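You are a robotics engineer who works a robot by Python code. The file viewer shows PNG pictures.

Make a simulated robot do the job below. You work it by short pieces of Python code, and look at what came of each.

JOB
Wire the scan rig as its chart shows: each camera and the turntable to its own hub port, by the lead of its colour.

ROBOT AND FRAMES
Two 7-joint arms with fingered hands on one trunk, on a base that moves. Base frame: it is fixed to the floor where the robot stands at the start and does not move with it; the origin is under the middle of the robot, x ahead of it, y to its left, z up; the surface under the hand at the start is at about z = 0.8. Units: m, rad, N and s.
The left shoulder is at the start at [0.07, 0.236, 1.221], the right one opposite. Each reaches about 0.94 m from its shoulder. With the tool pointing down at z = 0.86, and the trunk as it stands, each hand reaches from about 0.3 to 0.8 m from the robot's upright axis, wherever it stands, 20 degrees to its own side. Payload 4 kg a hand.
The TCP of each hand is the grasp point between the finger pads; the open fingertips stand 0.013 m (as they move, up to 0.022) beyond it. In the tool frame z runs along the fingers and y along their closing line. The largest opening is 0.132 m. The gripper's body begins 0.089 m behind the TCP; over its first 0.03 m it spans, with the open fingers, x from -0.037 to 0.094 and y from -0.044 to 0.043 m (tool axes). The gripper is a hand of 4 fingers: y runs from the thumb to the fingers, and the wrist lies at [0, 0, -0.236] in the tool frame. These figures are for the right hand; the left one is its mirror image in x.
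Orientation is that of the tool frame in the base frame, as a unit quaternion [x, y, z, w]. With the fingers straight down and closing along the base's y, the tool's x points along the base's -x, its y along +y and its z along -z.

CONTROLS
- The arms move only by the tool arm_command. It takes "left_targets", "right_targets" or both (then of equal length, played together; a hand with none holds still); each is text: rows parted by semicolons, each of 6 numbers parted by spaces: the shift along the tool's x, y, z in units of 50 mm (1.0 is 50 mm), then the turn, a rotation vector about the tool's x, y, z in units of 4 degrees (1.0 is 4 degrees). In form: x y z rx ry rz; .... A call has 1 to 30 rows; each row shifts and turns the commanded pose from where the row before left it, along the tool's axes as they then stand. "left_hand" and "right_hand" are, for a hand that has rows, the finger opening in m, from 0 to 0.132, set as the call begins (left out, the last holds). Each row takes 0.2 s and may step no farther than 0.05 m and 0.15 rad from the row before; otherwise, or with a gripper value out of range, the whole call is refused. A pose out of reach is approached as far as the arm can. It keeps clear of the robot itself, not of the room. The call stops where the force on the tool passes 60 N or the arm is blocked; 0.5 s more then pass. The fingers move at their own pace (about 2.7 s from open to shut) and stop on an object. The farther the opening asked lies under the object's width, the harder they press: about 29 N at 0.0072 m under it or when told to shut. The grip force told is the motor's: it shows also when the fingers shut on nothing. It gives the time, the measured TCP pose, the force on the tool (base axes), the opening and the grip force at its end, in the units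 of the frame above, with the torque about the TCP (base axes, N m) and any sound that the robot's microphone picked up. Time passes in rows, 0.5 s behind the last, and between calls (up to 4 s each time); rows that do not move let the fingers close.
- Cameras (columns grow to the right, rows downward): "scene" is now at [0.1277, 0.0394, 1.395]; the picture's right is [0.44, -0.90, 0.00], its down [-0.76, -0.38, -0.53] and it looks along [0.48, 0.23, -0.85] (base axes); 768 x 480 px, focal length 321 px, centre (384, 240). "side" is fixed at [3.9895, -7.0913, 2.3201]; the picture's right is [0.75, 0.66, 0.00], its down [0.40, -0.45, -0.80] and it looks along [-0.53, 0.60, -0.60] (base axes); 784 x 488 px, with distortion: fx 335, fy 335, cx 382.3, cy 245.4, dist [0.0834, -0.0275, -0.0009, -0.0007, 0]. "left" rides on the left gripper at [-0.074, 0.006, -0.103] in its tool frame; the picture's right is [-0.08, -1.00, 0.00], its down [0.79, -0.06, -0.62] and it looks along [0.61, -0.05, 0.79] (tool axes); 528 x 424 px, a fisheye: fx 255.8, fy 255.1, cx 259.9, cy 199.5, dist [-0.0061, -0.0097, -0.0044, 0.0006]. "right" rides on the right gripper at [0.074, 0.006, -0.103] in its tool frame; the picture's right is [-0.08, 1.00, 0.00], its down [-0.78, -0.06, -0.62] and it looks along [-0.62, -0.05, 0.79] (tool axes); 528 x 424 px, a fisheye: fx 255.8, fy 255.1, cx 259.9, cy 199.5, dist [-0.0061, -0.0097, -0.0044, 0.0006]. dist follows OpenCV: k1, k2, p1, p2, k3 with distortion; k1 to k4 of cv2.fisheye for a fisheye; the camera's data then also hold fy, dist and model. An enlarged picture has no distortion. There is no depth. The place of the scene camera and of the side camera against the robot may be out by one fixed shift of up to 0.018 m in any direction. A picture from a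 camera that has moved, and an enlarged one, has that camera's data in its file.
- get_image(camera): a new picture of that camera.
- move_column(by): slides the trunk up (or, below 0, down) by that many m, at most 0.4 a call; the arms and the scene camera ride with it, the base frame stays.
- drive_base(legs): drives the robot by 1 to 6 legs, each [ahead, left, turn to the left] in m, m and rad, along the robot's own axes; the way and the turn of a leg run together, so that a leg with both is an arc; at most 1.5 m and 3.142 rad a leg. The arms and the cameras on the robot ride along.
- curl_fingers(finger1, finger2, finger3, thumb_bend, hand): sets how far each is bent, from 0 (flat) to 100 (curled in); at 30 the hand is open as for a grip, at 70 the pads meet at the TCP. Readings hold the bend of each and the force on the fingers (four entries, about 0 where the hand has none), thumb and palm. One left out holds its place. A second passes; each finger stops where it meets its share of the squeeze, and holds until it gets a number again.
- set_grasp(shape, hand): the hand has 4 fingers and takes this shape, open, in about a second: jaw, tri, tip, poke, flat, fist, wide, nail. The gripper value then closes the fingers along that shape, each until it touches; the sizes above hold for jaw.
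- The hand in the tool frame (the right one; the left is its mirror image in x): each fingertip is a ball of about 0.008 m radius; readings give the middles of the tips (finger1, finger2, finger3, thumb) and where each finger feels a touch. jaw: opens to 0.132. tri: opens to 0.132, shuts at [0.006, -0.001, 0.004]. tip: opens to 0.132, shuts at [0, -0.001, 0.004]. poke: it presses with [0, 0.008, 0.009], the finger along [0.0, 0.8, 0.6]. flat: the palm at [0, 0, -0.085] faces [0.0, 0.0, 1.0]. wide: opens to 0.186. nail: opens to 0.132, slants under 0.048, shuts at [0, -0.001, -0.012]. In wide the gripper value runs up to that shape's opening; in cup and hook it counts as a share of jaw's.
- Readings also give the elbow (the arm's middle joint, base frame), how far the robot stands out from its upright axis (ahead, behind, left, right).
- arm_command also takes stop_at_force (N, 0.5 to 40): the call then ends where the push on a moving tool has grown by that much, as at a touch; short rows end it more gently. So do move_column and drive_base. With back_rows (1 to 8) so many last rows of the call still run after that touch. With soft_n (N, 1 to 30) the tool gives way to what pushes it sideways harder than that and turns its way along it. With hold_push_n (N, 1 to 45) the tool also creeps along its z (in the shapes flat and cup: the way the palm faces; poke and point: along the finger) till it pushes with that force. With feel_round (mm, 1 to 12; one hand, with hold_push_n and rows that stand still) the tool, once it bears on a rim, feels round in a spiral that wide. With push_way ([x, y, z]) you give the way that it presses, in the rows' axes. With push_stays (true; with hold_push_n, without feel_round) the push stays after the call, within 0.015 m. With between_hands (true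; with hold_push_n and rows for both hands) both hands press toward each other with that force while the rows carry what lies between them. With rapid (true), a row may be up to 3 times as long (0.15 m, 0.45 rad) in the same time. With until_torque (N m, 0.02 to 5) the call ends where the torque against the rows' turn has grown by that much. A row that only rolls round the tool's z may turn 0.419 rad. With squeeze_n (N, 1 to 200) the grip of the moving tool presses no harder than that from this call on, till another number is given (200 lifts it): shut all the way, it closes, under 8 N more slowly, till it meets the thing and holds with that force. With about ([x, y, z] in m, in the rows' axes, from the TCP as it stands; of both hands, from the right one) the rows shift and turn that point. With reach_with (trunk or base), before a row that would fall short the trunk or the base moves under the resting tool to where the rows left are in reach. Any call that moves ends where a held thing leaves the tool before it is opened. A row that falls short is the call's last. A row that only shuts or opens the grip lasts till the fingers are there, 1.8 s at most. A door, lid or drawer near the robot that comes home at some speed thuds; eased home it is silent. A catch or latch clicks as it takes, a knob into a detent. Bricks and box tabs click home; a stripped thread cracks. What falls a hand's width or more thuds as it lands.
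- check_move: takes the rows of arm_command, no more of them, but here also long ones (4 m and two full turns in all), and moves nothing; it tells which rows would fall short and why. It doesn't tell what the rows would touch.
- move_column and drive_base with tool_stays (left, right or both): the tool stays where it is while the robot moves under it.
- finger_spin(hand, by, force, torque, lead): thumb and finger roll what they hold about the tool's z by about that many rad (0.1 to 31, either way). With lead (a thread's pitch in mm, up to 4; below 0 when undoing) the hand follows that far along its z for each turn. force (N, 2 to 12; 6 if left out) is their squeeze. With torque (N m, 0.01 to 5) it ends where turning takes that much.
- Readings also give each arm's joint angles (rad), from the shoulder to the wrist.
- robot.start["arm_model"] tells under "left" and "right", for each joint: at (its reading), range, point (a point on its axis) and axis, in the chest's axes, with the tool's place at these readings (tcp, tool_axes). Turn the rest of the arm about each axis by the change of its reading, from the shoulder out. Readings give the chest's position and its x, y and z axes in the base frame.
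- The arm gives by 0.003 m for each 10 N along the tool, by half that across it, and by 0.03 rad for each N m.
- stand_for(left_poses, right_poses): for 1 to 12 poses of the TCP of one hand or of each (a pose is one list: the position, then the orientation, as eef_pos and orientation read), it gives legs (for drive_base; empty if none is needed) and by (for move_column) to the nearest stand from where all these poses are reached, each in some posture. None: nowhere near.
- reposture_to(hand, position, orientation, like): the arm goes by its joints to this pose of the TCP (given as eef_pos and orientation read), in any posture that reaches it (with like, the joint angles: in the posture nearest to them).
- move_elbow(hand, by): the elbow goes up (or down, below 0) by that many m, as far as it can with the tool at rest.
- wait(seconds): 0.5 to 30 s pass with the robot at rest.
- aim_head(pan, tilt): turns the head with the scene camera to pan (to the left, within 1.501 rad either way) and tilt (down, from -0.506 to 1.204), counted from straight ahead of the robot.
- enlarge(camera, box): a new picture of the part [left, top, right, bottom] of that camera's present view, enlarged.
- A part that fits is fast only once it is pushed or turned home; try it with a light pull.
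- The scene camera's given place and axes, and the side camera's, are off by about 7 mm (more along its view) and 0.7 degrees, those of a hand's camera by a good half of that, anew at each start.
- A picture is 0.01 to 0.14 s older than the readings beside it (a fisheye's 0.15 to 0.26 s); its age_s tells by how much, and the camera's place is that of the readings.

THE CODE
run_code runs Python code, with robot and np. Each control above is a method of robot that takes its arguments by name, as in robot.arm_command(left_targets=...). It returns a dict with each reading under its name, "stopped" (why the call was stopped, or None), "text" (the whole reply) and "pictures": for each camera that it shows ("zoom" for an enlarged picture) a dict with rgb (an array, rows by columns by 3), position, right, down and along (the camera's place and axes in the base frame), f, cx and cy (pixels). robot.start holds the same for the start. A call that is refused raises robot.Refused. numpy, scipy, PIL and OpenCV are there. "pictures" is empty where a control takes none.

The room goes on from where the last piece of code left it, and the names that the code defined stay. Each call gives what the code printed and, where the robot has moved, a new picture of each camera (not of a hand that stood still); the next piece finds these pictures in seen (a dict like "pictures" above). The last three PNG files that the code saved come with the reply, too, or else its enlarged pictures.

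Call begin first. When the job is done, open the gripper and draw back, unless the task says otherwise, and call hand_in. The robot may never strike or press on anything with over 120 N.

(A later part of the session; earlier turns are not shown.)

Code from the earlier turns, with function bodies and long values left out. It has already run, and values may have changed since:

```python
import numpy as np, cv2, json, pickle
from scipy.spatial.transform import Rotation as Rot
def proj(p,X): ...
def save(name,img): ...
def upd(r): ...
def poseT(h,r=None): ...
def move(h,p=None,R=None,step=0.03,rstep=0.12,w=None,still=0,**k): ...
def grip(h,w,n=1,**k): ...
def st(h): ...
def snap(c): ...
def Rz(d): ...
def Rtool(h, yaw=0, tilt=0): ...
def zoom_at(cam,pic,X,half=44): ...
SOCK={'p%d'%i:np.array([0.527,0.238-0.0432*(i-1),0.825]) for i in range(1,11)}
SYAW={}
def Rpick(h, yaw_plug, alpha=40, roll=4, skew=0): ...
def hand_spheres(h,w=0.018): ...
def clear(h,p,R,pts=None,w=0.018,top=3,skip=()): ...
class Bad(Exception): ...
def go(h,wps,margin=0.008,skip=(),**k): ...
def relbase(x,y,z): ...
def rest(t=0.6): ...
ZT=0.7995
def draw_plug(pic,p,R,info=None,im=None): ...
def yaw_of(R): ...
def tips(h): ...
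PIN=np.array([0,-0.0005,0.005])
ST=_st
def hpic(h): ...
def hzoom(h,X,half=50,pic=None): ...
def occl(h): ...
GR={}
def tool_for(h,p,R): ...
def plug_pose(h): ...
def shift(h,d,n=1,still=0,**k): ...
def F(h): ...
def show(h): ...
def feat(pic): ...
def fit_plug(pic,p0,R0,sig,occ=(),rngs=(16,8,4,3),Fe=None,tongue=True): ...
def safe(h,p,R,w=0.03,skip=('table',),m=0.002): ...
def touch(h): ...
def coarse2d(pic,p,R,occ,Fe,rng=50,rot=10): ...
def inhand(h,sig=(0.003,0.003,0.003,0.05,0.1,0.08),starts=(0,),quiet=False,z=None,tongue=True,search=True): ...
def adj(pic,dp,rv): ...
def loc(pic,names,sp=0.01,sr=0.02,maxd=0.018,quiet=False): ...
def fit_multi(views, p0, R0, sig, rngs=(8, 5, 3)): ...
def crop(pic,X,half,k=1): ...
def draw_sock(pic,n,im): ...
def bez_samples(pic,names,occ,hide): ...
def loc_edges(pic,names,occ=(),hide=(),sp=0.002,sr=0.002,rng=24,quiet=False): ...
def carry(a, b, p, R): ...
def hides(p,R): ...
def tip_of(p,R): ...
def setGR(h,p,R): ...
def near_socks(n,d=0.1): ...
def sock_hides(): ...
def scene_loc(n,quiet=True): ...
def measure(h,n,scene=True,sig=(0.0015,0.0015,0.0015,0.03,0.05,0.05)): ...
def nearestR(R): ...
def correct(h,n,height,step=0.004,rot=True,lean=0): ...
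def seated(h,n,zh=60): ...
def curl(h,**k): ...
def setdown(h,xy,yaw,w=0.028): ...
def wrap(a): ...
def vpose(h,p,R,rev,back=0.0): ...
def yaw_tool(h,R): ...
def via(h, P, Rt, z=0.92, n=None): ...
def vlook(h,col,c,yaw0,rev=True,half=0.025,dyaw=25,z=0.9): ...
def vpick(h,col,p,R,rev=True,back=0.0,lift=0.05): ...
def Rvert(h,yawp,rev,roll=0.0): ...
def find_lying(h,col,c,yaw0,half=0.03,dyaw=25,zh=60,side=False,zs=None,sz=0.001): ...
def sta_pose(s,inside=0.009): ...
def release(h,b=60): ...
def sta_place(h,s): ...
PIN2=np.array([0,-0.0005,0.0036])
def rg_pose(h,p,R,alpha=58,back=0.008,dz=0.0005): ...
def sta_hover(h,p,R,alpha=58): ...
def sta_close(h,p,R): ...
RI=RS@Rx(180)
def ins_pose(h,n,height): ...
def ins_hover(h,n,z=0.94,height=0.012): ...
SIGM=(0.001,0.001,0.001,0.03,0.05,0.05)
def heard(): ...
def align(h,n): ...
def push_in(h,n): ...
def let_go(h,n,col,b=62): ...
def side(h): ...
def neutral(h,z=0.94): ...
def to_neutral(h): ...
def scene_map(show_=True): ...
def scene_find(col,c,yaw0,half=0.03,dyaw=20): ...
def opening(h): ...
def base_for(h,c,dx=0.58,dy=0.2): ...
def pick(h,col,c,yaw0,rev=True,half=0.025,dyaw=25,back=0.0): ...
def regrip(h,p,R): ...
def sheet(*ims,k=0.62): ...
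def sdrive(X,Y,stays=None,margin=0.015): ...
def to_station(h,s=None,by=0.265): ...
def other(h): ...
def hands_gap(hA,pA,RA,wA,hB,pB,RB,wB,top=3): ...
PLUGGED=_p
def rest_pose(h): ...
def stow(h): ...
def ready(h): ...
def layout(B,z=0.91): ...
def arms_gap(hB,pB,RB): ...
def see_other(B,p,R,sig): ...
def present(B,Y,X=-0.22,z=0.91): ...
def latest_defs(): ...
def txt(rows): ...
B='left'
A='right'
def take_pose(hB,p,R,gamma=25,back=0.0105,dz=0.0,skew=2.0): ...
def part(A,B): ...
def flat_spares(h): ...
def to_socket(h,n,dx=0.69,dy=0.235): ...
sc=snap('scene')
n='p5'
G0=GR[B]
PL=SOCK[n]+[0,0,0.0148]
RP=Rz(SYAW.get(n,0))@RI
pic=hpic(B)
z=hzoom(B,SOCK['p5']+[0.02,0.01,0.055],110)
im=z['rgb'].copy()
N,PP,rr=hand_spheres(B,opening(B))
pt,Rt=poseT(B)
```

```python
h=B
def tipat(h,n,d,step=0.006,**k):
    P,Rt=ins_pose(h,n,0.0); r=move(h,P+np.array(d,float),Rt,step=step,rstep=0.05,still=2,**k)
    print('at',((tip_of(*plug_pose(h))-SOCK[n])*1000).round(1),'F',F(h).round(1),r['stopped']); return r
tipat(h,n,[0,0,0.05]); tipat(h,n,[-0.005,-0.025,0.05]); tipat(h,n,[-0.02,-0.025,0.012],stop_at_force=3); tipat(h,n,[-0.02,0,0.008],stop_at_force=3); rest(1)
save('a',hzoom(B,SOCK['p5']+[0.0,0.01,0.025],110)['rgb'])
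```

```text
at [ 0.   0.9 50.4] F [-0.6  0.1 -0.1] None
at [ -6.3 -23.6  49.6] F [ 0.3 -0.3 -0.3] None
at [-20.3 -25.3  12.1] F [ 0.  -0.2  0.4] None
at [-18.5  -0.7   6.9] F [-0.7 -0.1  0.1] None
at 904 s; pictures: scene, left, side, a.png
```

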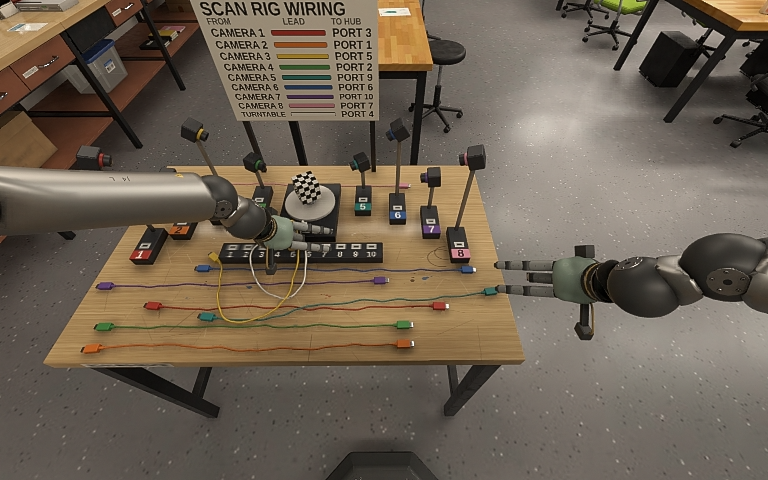

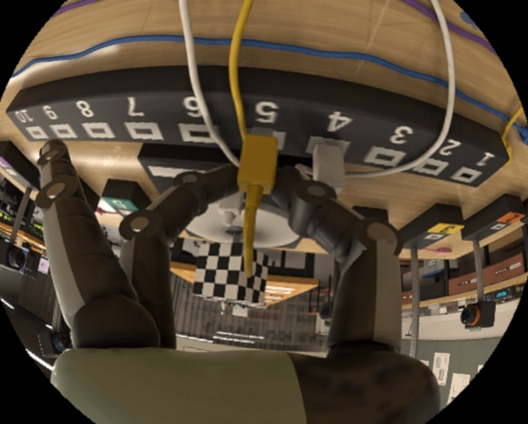

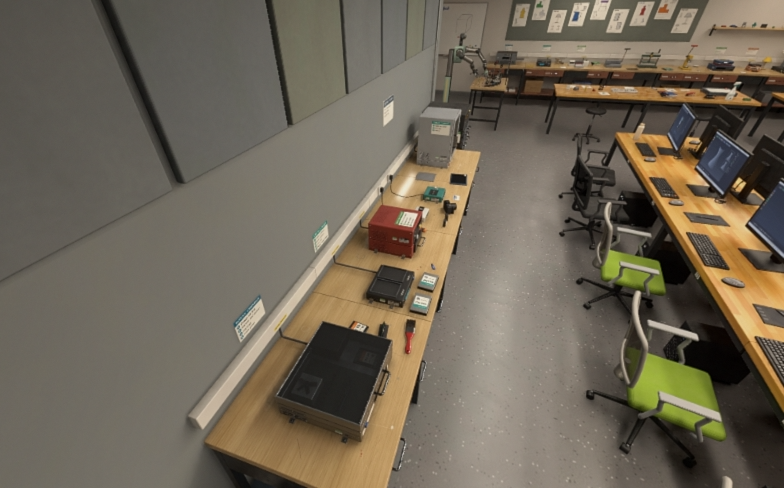

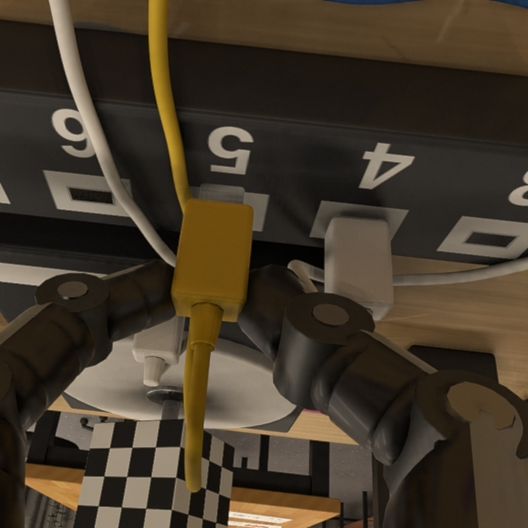

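```python
tipat(h,n,[-0.018,0.001,0.003],stop_at_force=3)
for x in(-0.012,-0.008,-0.004,0.0,0.003):
    r=tipat(h,n,[x,0.001,0.003],stop_at_force=4)
    if r['stopped'] or np.linalg.norm(F(h))>4: break
rest(0.5); im=measure(B,'p5',False,SIGM)
sheet(im,hzoom(B,SOCK['p5']+[0.0,0.01,0.025],110)['rgb'],k=1)
```

```text
at [-19.6   1.5   3.3] F [-0.7 -0.3 -0. ] None
at [-11.2   1.1   4.8] F [-0.8 -0.8 -0.1] None
at [-8.  -1.2  2.4] F [-0.7 -0.8  0.4] None
at [-3.9  2.3  2.1] F [-0.8 -0.8  0.5] None
at [-0.3  1.2  4. ] F [-1.2 -1.1  0.3] None
at [3.2 2.2 2.8] F [-0.9 -1.4  0. ] None
loc: cam shift [-0.6  0.2 -0.4] [ 0.04 -0.01 -0.05] inl 0.71 n 83
tip err [0.8 2.7 3.1] turn err [0.8 5.1 0.4] refit [0.2 0.1 0.6] [0.8]
at 910 s; pictures: scene, left, side, a.png
```

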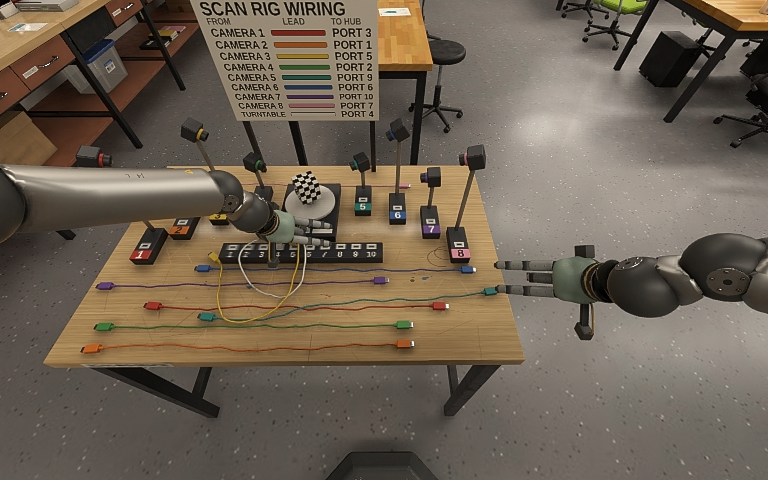

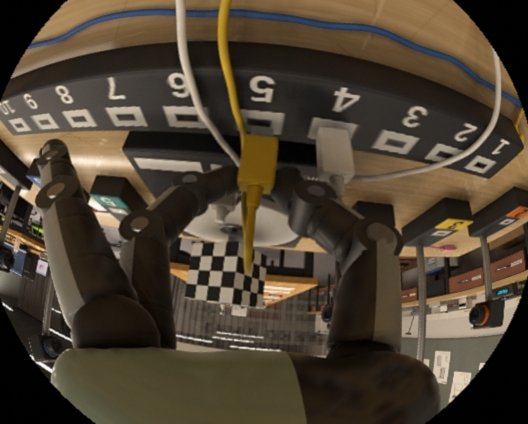

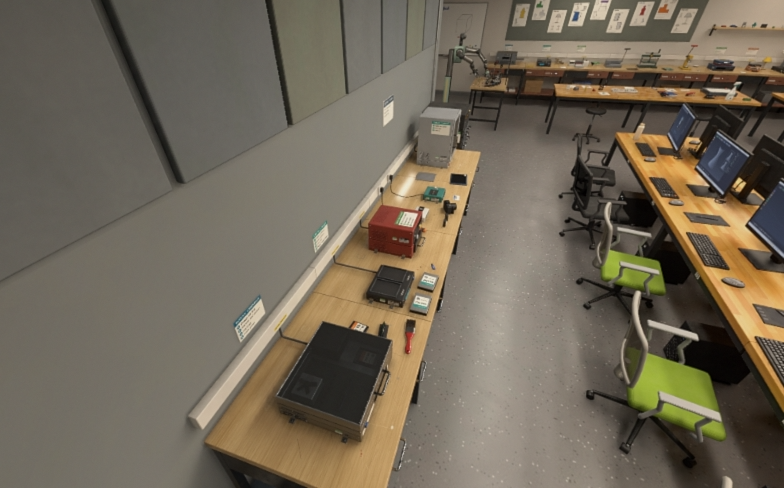

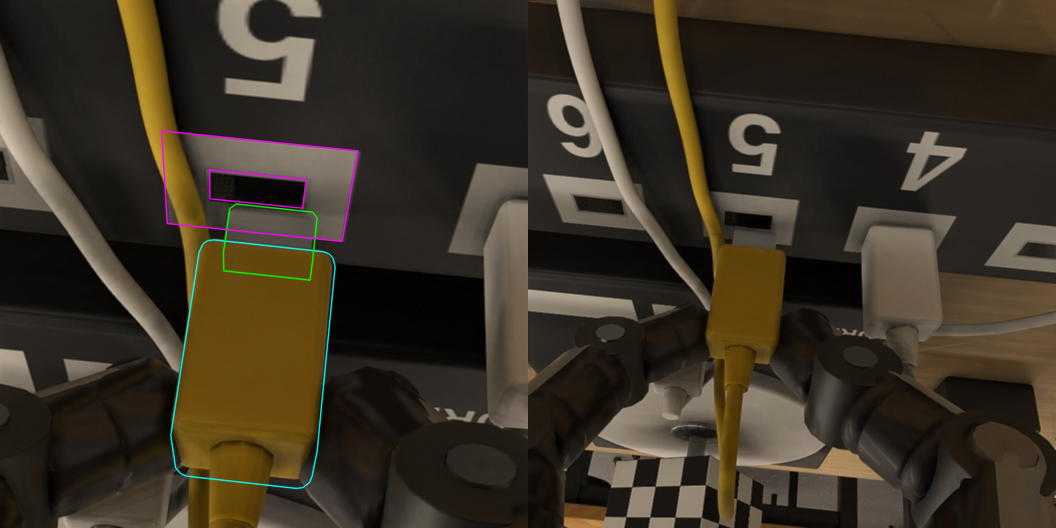

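```python
def bright(im,g=0.55): return (255*(im/255.0)**g).astype(np.uint8)
p,R=plug_pose(h); zo=hzoom(h,p+R[:,0]*0.004,55); pt,Rt=poseT(h)
G1=GR[h]; ims=[]
for G in(G0,G1):
    pp,RR=pt+Rt@G[0],Rt@G[1]; ims.append(draw_plug(zo,pp,RR,im=bright(zo['rgb'])))
    a=G[1][:,0]; print(((PIN-G[0])@G[1]*1000).round(1),np.degrees(np.arctan2(abs(a[0]),a[2])))
sheet(*ims,k=1.4); save('b',cv2.resize(bright(zo['rgb']),None,fx=2,fy=2))
```

```text
[-8.  -0.6 -2.7] 26.877832914483204
[-7.6 -0.5 -1.8] 32.1254887698391
at 910 s; pictures: a.png, b.png
```

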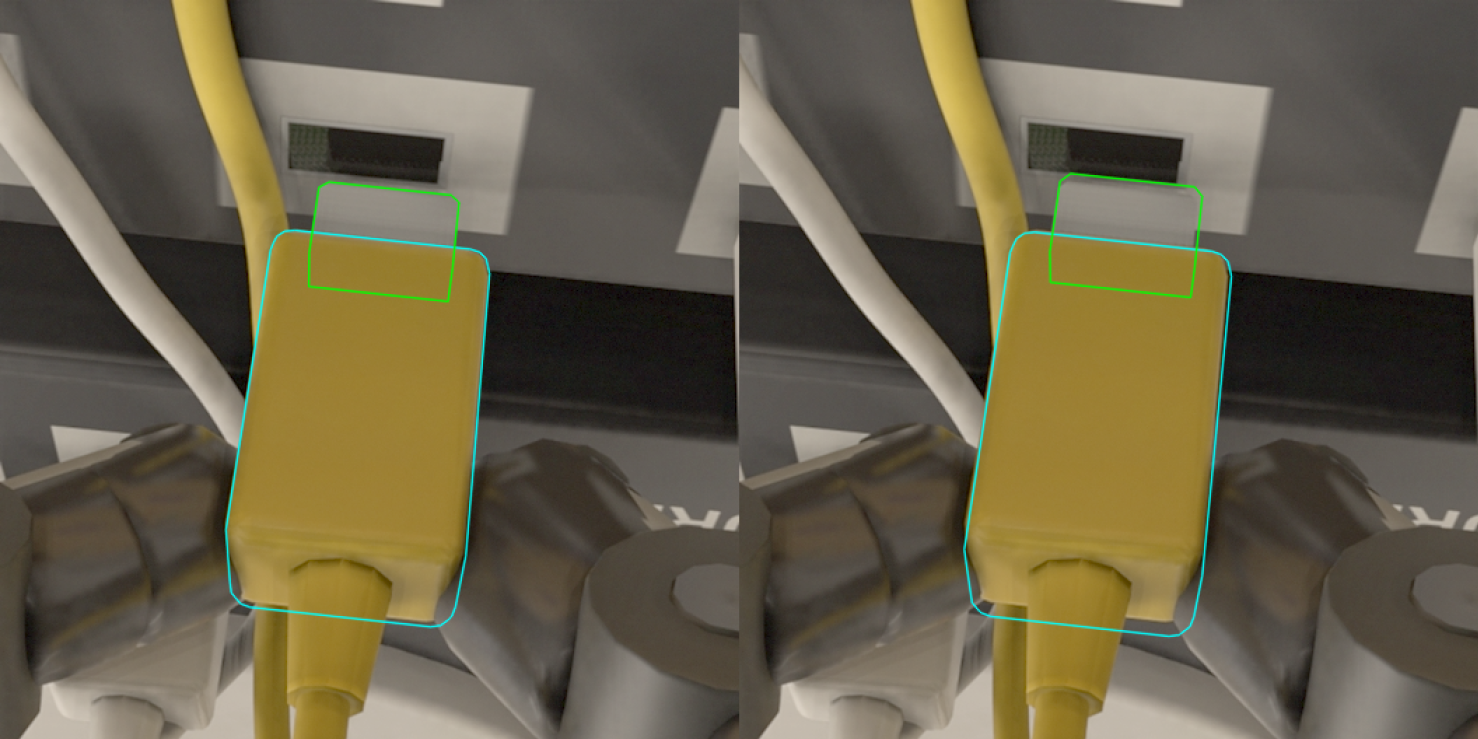

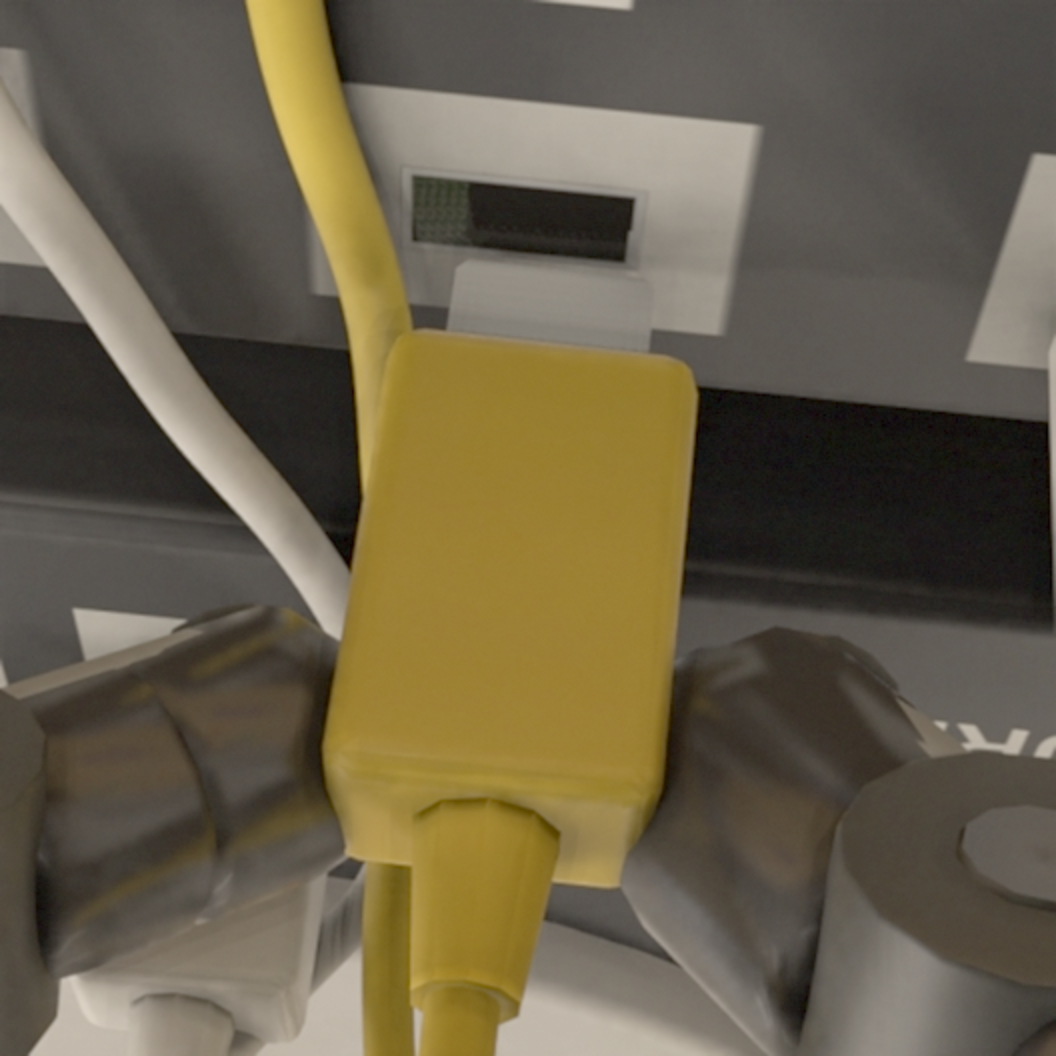

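```python
GR[h]=G0
src='''
def locate(h,n,quiet=False,refit=False):
    p,R=plug_pose(h); zo=hzoom(h,p+R[:,0]*0.012,62); oc0=occl(h); Fe=feat(zo)
    if refit:
        p,R,info=fit_plug(zo,p,R,(0.001,0.0005,0.0005,0.02,0.05,0.03),oc0,rngs=(8,5,3),Fe=Fe,tongue=False)
    else:
        _,_,info=fit_plug(zo,p,R,(0.0001,)*3+(0.002,)*3,oc0,rngs=(3,),Fe=Fe,tongue=False)
    zl=loc_edges(zo,near_socks(n),oc0,hides(p,R)+sock_hides(),quiet=True); p2,R2=carry(zo,zl,p,R); ST['M']=(p2,R2); ST['zl']=zl; ST['pinl']=info['inl']
    if not quiet: print('tip err',((tip_of(p2,R2)-SOCK[n])*1000).round(1),'turn',np.degrees(Rot.from_matrix(R2@nearestR(R2).T).as_rotvec()).round(1),'plug inl %.2f sock inl %.2f'%(info['inl'],ST['inl']),'F',F(h).round(1))
    return draw_sock(zl,n,draw_plug(zl,p2,R2,im=bright(zl['rgb'],0.7)))
def terr(n): return tip_of(*ST['M'])-SOCK[n]
def nudge(h,n,d,step=0.004,still=3,**k):
    e=np.array(d,float)-terr(n); r=shift(h,e,int(np.ceil(np.linalg.norm(e)/step)),still,**k)
    ST['M']=(ST['M'][0]+e,ST['M'][1]); return r
def bright(im,g=0.55): return (255*(im/255.0)**g).astype(np.uint8)
'''
exec(src); open('lib34.py','w').write(src)
im=locate(h,n)
nudge(h,n,[0,0.001,0.0012],stop_at_force=3); print(F(h).round(1)); nudge(h,n,[0,-0.009,0.0012],stop_at_force=3); print(F(h).round(1)); rest(0.5); im1=locate(h,n)
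nudge(h,n,[0,0,0.003]); rest(0.5); im2=locate(h,n); sheet(im1,im2,k=1)
```

```text
tip err [2.7 2.4 2.4] turn [ 0.4 -0.1 -0.1] plug inl 0.84 sock inl 0.72 F [-0.9 -0.8  0.2]
[-0.6 -0.6  0.5]
[-0.5  0.4 -0.2]
tip err [-0.1 -9.3  1.1] turn [ 0.3 -0.1 -0.1] plug inl 0.77 sock inl 0.75 F [-0.5  0.1  0.3]
tip err [-0.5 -0.6  3.5] turn [ 0.5 -0.1 -0.1] plug inl 0.84 sock inl 0.81 F [-1.  -1.1 -0. ]
at 914 s; pictures: scene, left, side, a.png
```

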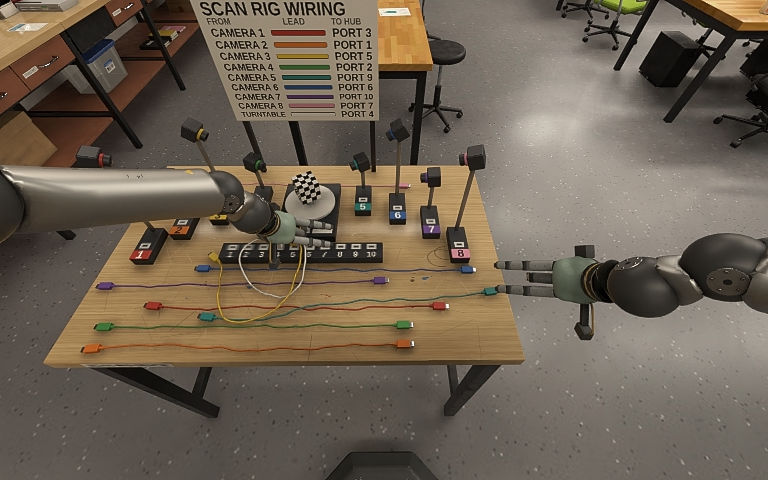

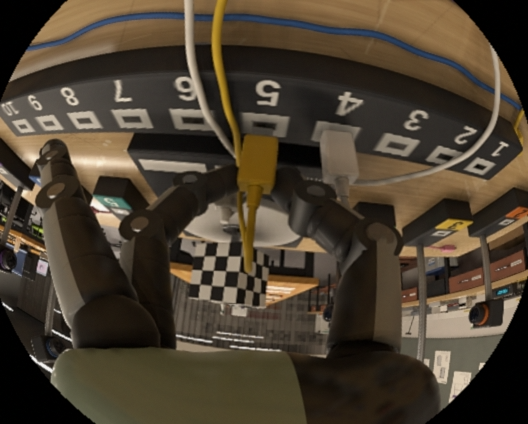

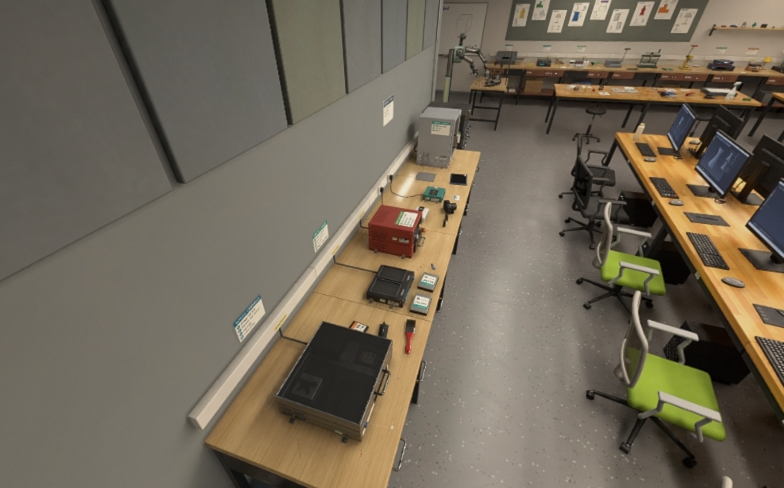

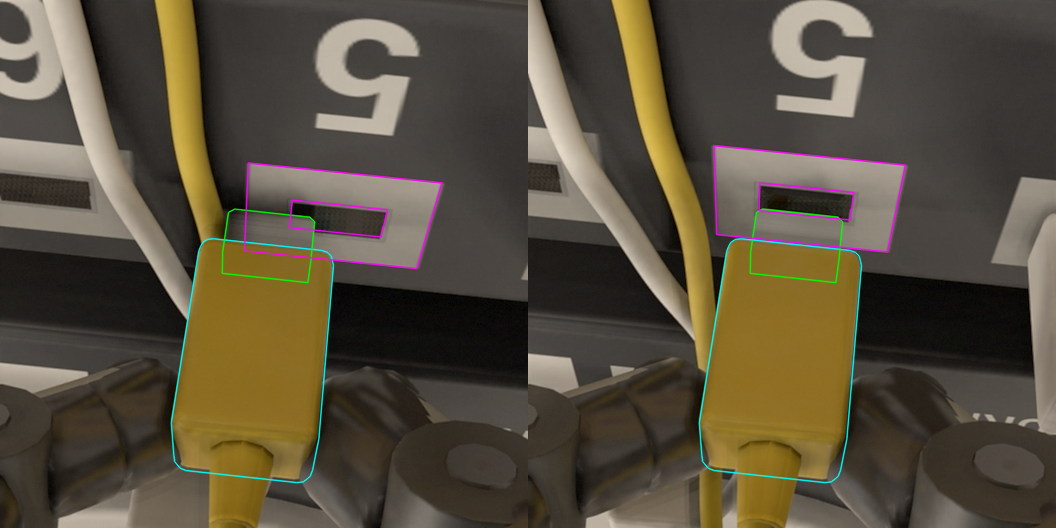

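```python
src='''
def enter(h,n,fz=3.5):
    f0=F(h).copy(); nudge(h,n,[0,0,0.001]); log=[]
    for i in range(7):
        shift(h,[0,0,-0.001],1,2); f=F(h); log.append(round(float(f[2]),1))
        if f[2]-f0[2]>fz: break
    rest(0.5); print(log); im=locate(h,n); e=terr(n)
    return (e[2]<-0.0016 and abs(e[0])<0.002 and abs(e[1])<0.0016),im
def press(h,n):
    snapped=False; log=[]
    for i in range(24):
        lat=F(h)[:2]; c=np.clip(lat*0.00012,-0.0004,0.0004)*(np.abs(lat)>2.0)
        shift(h,[c[0],c[1],-0.001],1,2); f=F(h); log.append(round(float(f[2]),1))
        if heard(): snapped=True; log.append('snap')
        if f[2]>(14.5 if snapped else 18) or np.linalg.norm(f[:2])>9: break
    print(log,'F',f.round(1)); rest(0.5); im=locate(h,n,refit=True); e=terr(n)
    if not snapped or e[2]>-0.007: save('a',im); raise Bad('not home')
    for i in range(10):
        f=F(h)
        if f[2]<2.0: break
        shift(h,[0,0,np.clip(f[2]*0.0003,0.0007,0.003)],2,2)
        if i>=3 and F(h)[2]>f[2]-0.5: break
    print('relaxed',F(h).round(1)); return im
'''
exec(src); open('lib35.py','w').write(src)
ok,im=enter(h,n); print(ok,touch(h)); save('a',im)
```

```text
[1.7, 3.1, 3.3, 4.1]
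tip err [ 0.4  0.2 -1.1] turn [ 0.5 -0.1  0. ] plug inl 0.74 sock inl 0.79 F [-0.7 -0.7  4.6]
False ['left_touch: [-, [0.0004, 0.0091, 0.0044], -, [-0.0006, -0.0088, 0.0024]]']
at 919 s; pictures: scene, left, side, a.png
```

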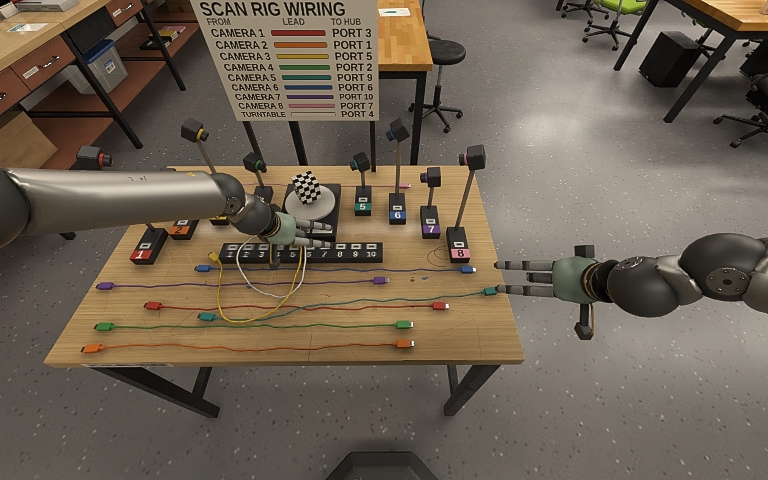

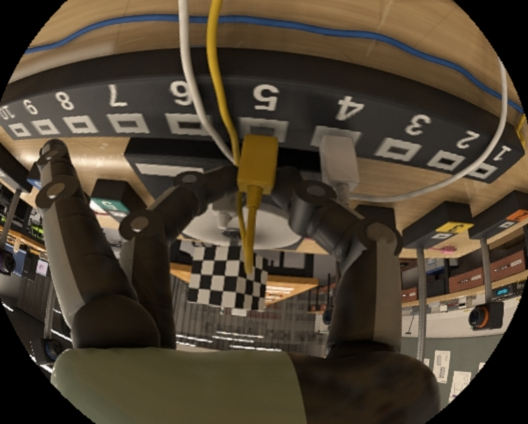

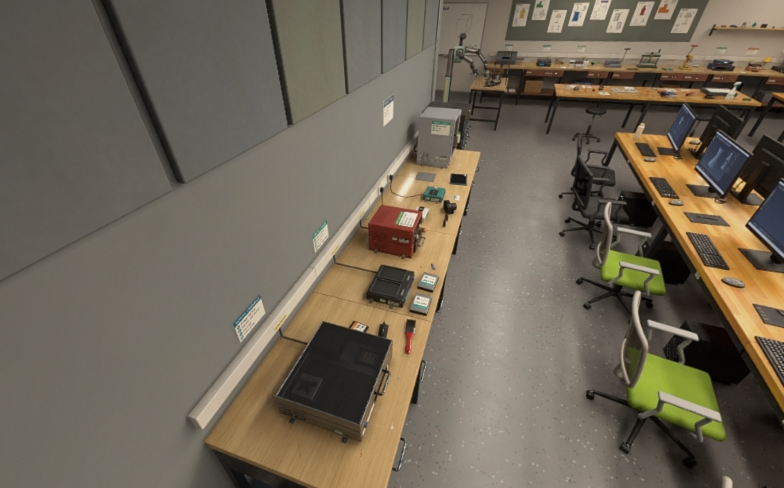

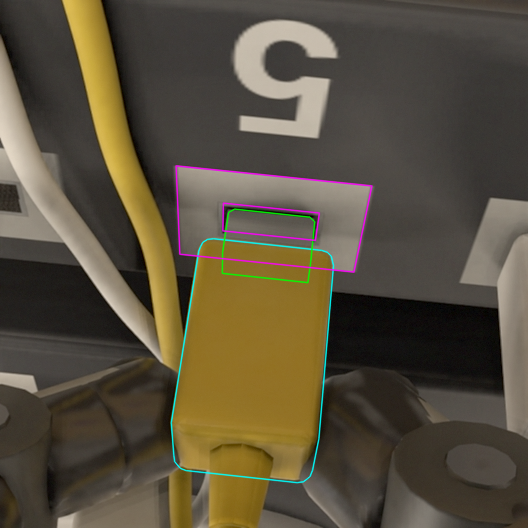

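```python
log=[]
for i in range(5):
    shift(h,[0,0,-0.001],1,2); f=F(h); log.append(f.round(1).tolist())
    if f[2]>10: break
print(log,heard()); rest(0.5); im=locate(h,n); sheet(im,bright(hzoom(B,SOCK['p5']+[0.0,0.01,0.025],110)['rgb'],0.7),k=1)
```

```text
[[-1.1, -1.4, 5.1], [-1.0, -0.8, 6.4], [-0.7, -0.9, 7.8], [-0.4, -0.8, 8.2], [-0.7, 0.0, 9.7]] []
tip err [ 1.4 -0.1 -3.9] turn [ 0.5 -0.4 -0.1] plug inl 0.71 sock inl 0.76 F [-0.8 -0.1  9.1]
at 923 s; pictures: scene, side, a.png
```

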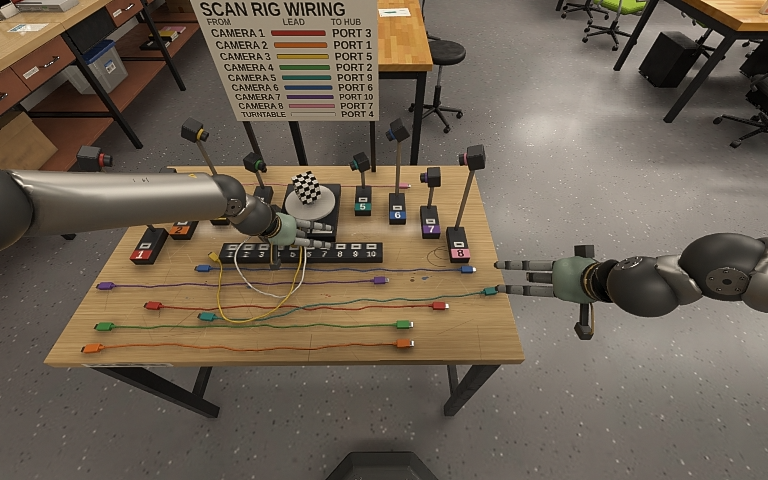

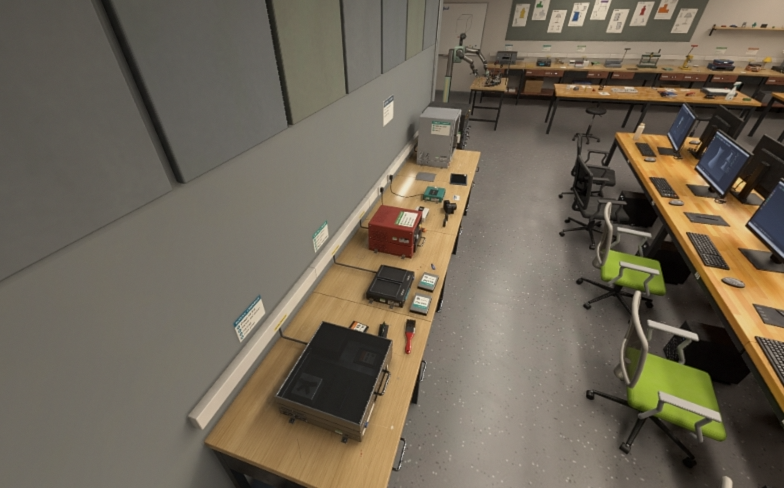

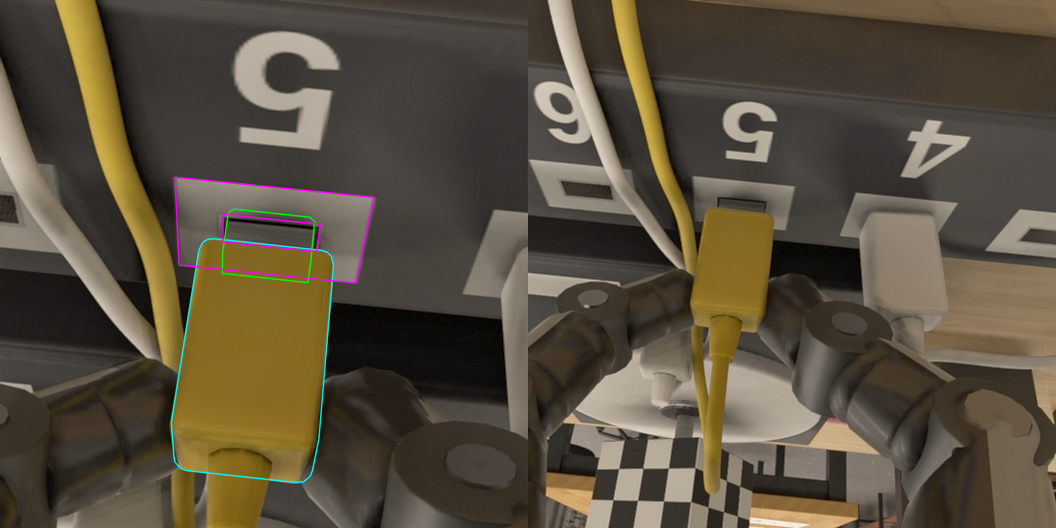

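```python
im=press(h,n); print(touch(h)); sheet(im,bright(hzoom(B,SOCK['p5']+[0.0,0.01,0.025],110)['rgb'],0.7),k=1)
```

```text
> heard: snap
[9.9, 11.4, 11.8, 13.3, 13.7, 10.6, 'snap', 12.3, 13.7, 16.2] F [-2.8  0.4 16.2]
tip err [ 1.3 -0.3 -8.8] turn [ 0.   0.8 -0. ] plug inl 0.81 sock inl 0.79 F [-2.2  0.7 16.6]
relaxed [ 0.4 -2.7  0.2]
['left_touch: [-, [0.0005, 0.0094, 0.0036], -, [-0.0005, -0.0089, 0.0032]]']
at 934 s; pictures: scene, left, side, a.png
```

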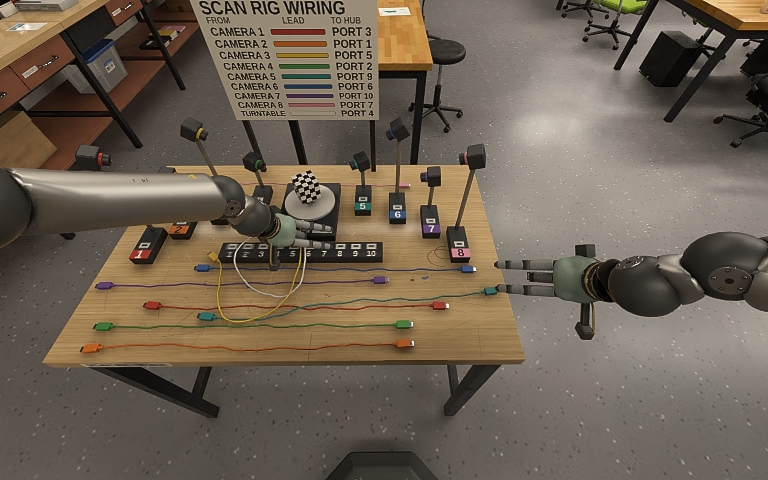

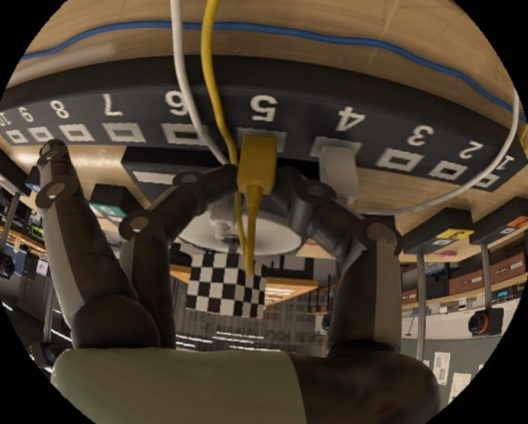

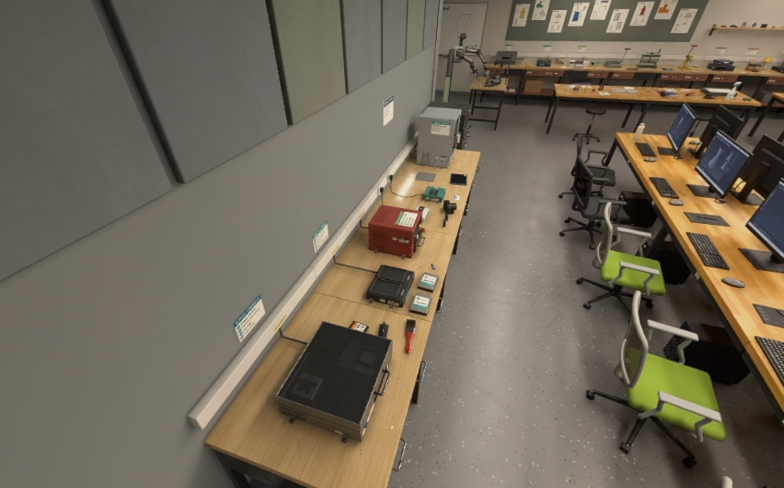

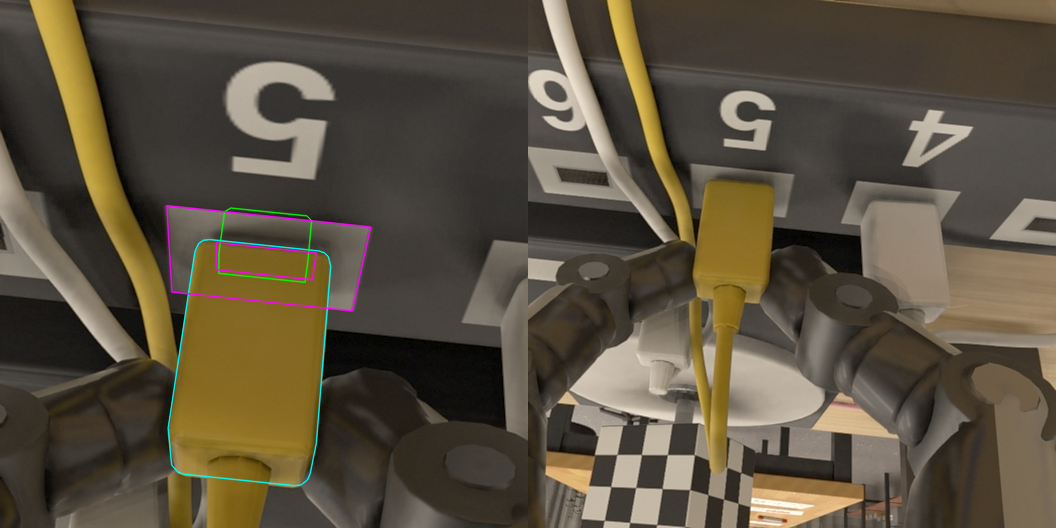

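```python
src='''
def let_go(h,n,col,bf=62,bt=63):
    grip(h,None,1,squeeze_n=6); bd=ST['r'][h+'_bend']
    curl(h,finger2=bd[1]-1.5,thumb_bend=bd[3]-1.5); curl(h,finger2=bf,thumb_bend=bt)
    r=ST['r']; print('released ff',r[h+'_finger forces'],'open %.4f'%opening(h),'F',F(h).round(1)); PLUGGED[n]=col
    if max(r[h+'_finger forces'])>3: raise Bad('still touching')
    shift(h,[-0.013,0,0.004],4,1,stop_at_force=5); print(F(h).round(1),end=' '); shift(h,[-0.012,0,0.012],3,3,stop_at_force=5); print(F(h).round(1))
    del PLUGGED[n]; im=seated(h,n); PLUGGED[n]=col
    shift(h,[-0.025,0,0.05],5,1,stop_at_force=5); return im
'''
exec(src); open('lib36.py','w').write(src)
im=let_go(h,n,'yellow'); save('a',bright(im,0.7))
```

```text
released ff [0.0, 0.1, 0.1, 0.1, 1.7, 0.0] open 0.0226 F [-1.  -1.7  0.9]
[-0.2 -0.1  0. ] [-0.2  0.2 -0.2]
seated p5 gap mm 0.40 inl 0.75 0.85
at 942 s; pictures: scene, left, side, a.png
```

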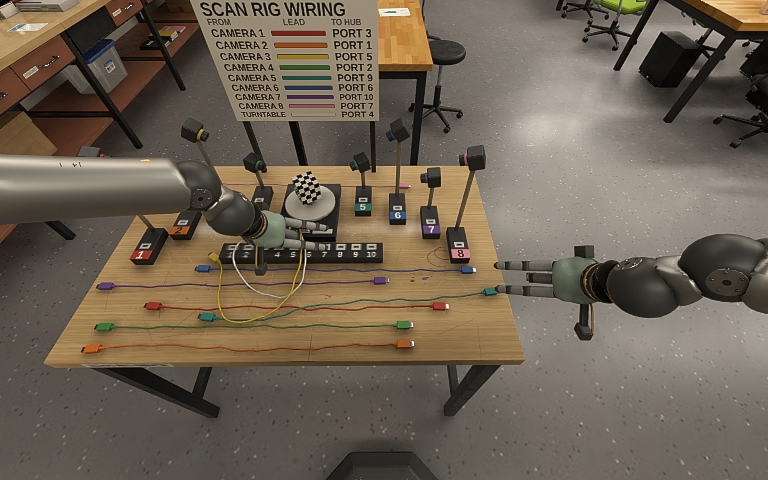

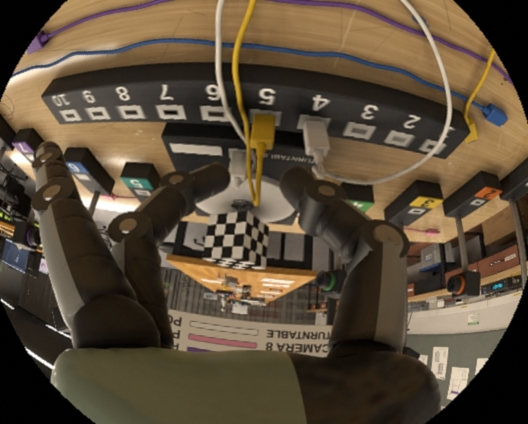

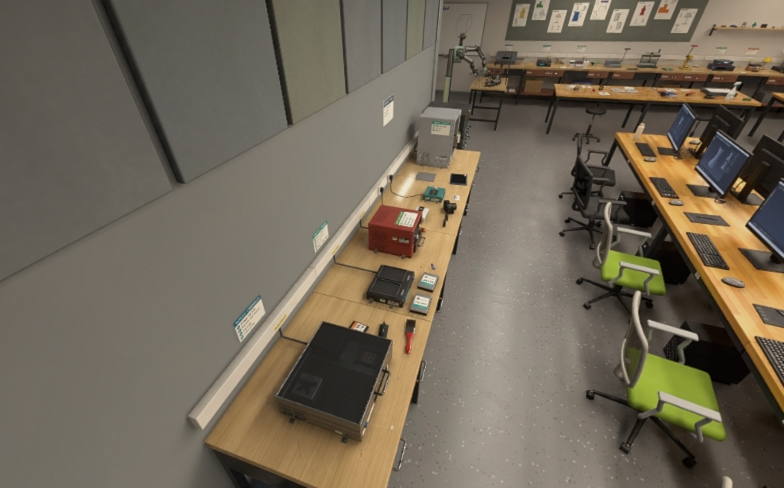

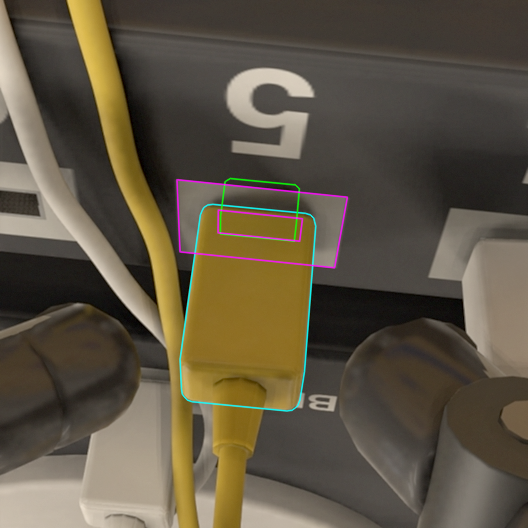

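```python
src='''
def descend(h,P,Rt,w=0.028):
    safe(h,P,Rt,w); move(h,P+[0,0,0.012],Rt,step=0.01,still=1); move(h,P+[0,0,0.004],Rt,step=0.004,still=1)
    for i in range(16):
        shift(h,[0,0,-0.0008],1,2); ff=ST['r'][h+'_finger forces']
        if max(ff[1],ff[4])>2.5 or F(h)[2]>6: break
    print('touch at',(tips(h)[:,2]-ZT).round(4),'ff',ff,'F',F(h).round(1))
def vdown(h,col,p,R,rev=False,back=-0.0105):
    P,Rt=vpose(h,p,R,rev,back); safe(h,P,Rt)
    go(h,[(P+[0,0,0.016],Rt)],margin=0.003); rest()
    p,R,im=find_lying(h,col,p,yaw_of(R),0)
    if ST['score']<0.55: save('a',im); raise Bad('plug not found')
    P,Rt=vpose(h,p,R,rev,back); descend(h,P,Rt,0.028); rest(0.5)
    p,R,im=find_lying(h,col,p,yaw_of(R),0); p[2]=ZT+0.006; T=(tips(h)[[1,3]]-p)@R*1000; print('tips in plug',T.round(1).tolist())
    if ST['score']<0.5 or T[0,2]>4.6 or T[1,2]>6.0 or np.abs(T[:,0]+back*1000).max()>2.6: save('a',im); raise Bad('fingers not well placed')
    return p,R,im
def vclose(h,p,R,lift=0.05):
    grip(h,0.0,6,squeeze_n=6); grip(h,0.0,4,squeeze_n=16); setGR(h,p,R); im=inhand(h,sig=(0.003,0.003,0.001,0.03,0.03,0.08))
    ff=ST['r'][h+'_finger forces']
    if min(ff[1],ff[4])<8 or opening(h)<0.008 or opening(h)>0.018: show(h); save('a',im); raise Bad('poor pinch')
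    shift(h,[0,0,0.008],4,1); curl(h,finger1=0,finger3=0); shift(h,[0,0,lift-0.008],4,2); flat_spares(h)
    im=inhand(h,search=False); ff=ST['r'][h+'_finger forces']; print('ff',ff,'open %.4f'%opening(h),'F',F(h).round(1))
    if min(ff[1],ff[4])<8 or ST['score']<0.5: save('a',im); raise Bad('not held')
    return im
def look(h,col,c,yaw0,rev=False,half=0.025,dyaw=25,base=None):
    ready(h); sdrive(*(base or base_for(h,c)))
    p,R,im=vlook(h,col,c,yaw0,rev,half,dyaw)
    if ST['score']<0.55: save('a',im); raise Bad('plug not found')
    return p,R,im
def take_pose(hB,p,R,gamma=27,back=0.0116,dz=0.0,skew=2.5):
    Rt=R@Rpick(hB,0,90-gamma,0.5,skew); return p+R@[-back,0,dz]-Rt@PIN2,Rt
def offer(B,Y,X=-0.22,z=0.91):
    A=other(B); s=side(B)
    sdrive(X,Y+0.03*s); p,R=layout(B,z); P,Rt=tool_for(A,p,R)
    go(A,via(A,P,Rt,0.93)); rest(); im=inhand(A,search=False,sig=(0.001,0.001,0.001,0.03,0.06,0.04)); ff=ST['r'][A+'_finger forces']
    if min(ff[1],ff[4])<8 or ST['score']<0.5: save('a',im); raise Bad('not held')
    return im
SG2=(0.002,0.002,0.002,0.025,0.025,0.03)
def approach(B):
    A=other(B); s=side(B); p,R=plug_pose(A); P,Rt=take_pose(B,p,R)
    g=hands_gap(A,*poseT(A),opening(A),B,P,Rt,0.028,4); print(g)
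    if any(v<0.008 for k,v in g if k not in[('thumb','finger'),('finger','thumb')]): raise Bad('hands too near')
    if ST['r'][B+'_shape']!='tip': upd(robot.set_grasp(shape='tip',hand=B))
    go(B,[(relbase(0.50,0.24*s,0.97),Rtool(B,50*s*np.sign(1),0) if False else Rtool(B,-40*s,45)),(P-Rt[:,2]*0.12,Rt),(P-Rt[:,2]*0.045,Rt)],w=0.029); rest()
    p,R,im=see_other(B,*plug_pose(A),SG2)
    if ST['score']<0.6: save('a',im); raise Bad('plug not seen')
    return p,R,im
def take(B,p,R,back=0.0116):
    A=other(B)
    for d in(0.018,0.003,0.0):
        P,Rt=take_pose(B,p,R,back=back); r=move(B,P-Rt[:,2]*d,Rt,step=0.008 if d>0.01 else 0.004,still=2,stop_at_force=4); rest(0.5)
        p,R,im=see_other(B,p,R,SG2)
        if r['stopped'] or ST['score']<0.6: save('a',im); raise Bad('approach disturbed')
    for k in range(3):
        T=(tips(B)[[1,3]]-p)@R; e=np.array([-back+0.0006,-0.0004,0])-T.mean(0)
        if np.abs(e).max()<0.0008: break
        shift(B,R@e,1,3); rest(0.5); p,R,im=see_other(B,p,R,SG2)
    print('tips in plug',((tips(B)[[1,3]]-p)@R*1000).round(1).tolist())
    grip(B,0.0,8,squeeze_n=5); ff=ST['r'][B+'_finger forces']; print('B',ff,'A',ST['r'][A+'_finger forces'],F(B).round(1))
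    if min(ff[1],ff[4])<2: save('a',see_other(B,p,R,SG2)[2]); raise Bad('one finger not on the plug')
    grip(B,0.0,4,squeeze_n=14); ff=ST['r'][B+'_finger forces']; p,R,im=see_other(B,p,R,SG2); T=(tips(B)[[1,3]]-p)@R*1000
    print('B',ff,'tips in plug',T.round(1).tolist())
    if min(ff[1],ff[4])<8 or np.abs(T[:,2]).max()>3.5: save('a',im); raise Bad('poor second grip')
    return finish_take(B,p,R)
def finish_take(B,p,R):
    A=other(B); release(A,60); pa,Ra=poseT(A); r=shift(A,-Ra[:,2]*0.025+R[:,0]*0.02,5,1,stop_at_force=4)
    if r['stopped']: raise Bad('retreat stopped')
    setGR(B,p,R); grip(B,0.0,4,squeeze_n=24); part(A,B); flat_spares(B); rest(0.5)
    im=inhand(B,sig=(0.0015,0.0015,0.001,0.03,0.03,0.05),search=False); ff=ST['r'][B+'_finger forces']; print('ff',ff)
    if min(ff[1],ff[4])<14 or ST['score']<0.55: save('a',im); raise Bad('not held')
    return im
def part(A,B):
    pa,Ra=poseT(A); s=side(A)
    go(A,[(pa+[0,0.05*s,0.03],Ra)]); stow(A)
def flat_spares(h):
    for i in range(3):
        if max(ST['r'][h+'_bend'][0],ST['r'][h+'_bend'][2])>4: curl(h,finger1=0,finger3=0)
def tipat(h,n,d,step=0.008,**k):
    P,Rt=ins_pose(h,n,0.0); r=move(h,P+np.array(d,float),Rt,step=step,rstep=0.05,still=2,**k)
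    if r['stopped'] or np.linalg.norm(F(h))>3: print('at',((tip_of(*plug_pose(h))-SOCK[n])*1000).round(1),'F',F(h).round(1)); raise Bad('touch on the way')
    return r
def to_socket(h,n,dx=0.69,dy=0.235,lat=None,z=0.95):
    lat=-0.025*side(h) if lat is None else lat
    go(h,[(relbase(0.56,0.16*side(h),0.96),Rtool(h,0,25))])
    X,Y=base_for(h,SOCK[n],dx,dy); sdrive(X,Y); P,Rt=ins_pose(h,n,0.0)
    print('clear at seat',clear(h,P-[0,0,0.009],Rt,w=opening(h),top=3))
    go(h,via(h,np.r_[P[0]-0.04,P[1]+lat,z],Rt,z)+[(P+[-0.02,lat,0.045],Rt)],margin=0.003)
    tipat(h,n,[-0.02,lat,0.012],stop_at_force=3); tipat(h,n,[-0.02,0,0.009],stop_at_force=3); rest(0.5)
    im=locate(h,n)
    if ST['inl']<0.4: save('a',im); raise Bad('socket poorly seen')
    return im
def over(h,n,z=0.003):
    r=nudge(h,n,[-0.012,0,0.006],stop_at_force=4); r=nudge(h,n,[0,0,0.006],stop_at_force=4); rest(0.5); im=locate(h,n)
    if r['stopped'] or ST['inl']<0.4: save('a',im); raise Bad('on the way to the slot')
    e=Rot.from_matrix(ST['M'][1]@nearestR(ST['M'][1]).T).magnitude()
    if e>np.radians(1.0): correct(h,n,z+0.001); rest(0.5); im=locate(h,n)
    nudge(h,n,[0,0,z],stop_at_force=4); rest(0.5); return locate(h,n)
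def wide(h,n,half=110): return bright(hzoom(h,SOCK[n]+[0.0,0,0.025],half)['rgb'],0.7)
'''
src=src.replace("Rtool(B,50*s*np.sign(1),0) if False else Rtool(B,-40*s,45)","Rtool(B,-40*s,45)")
exec(src); open('lib37.py','w').write(src)
stow('left'); sdrive(-0.18,0.03); rest(); im=scene_map()
```

```text
scene loc inl 0.97
at 948 s; pictures: scene, right, left, side, map.png
```

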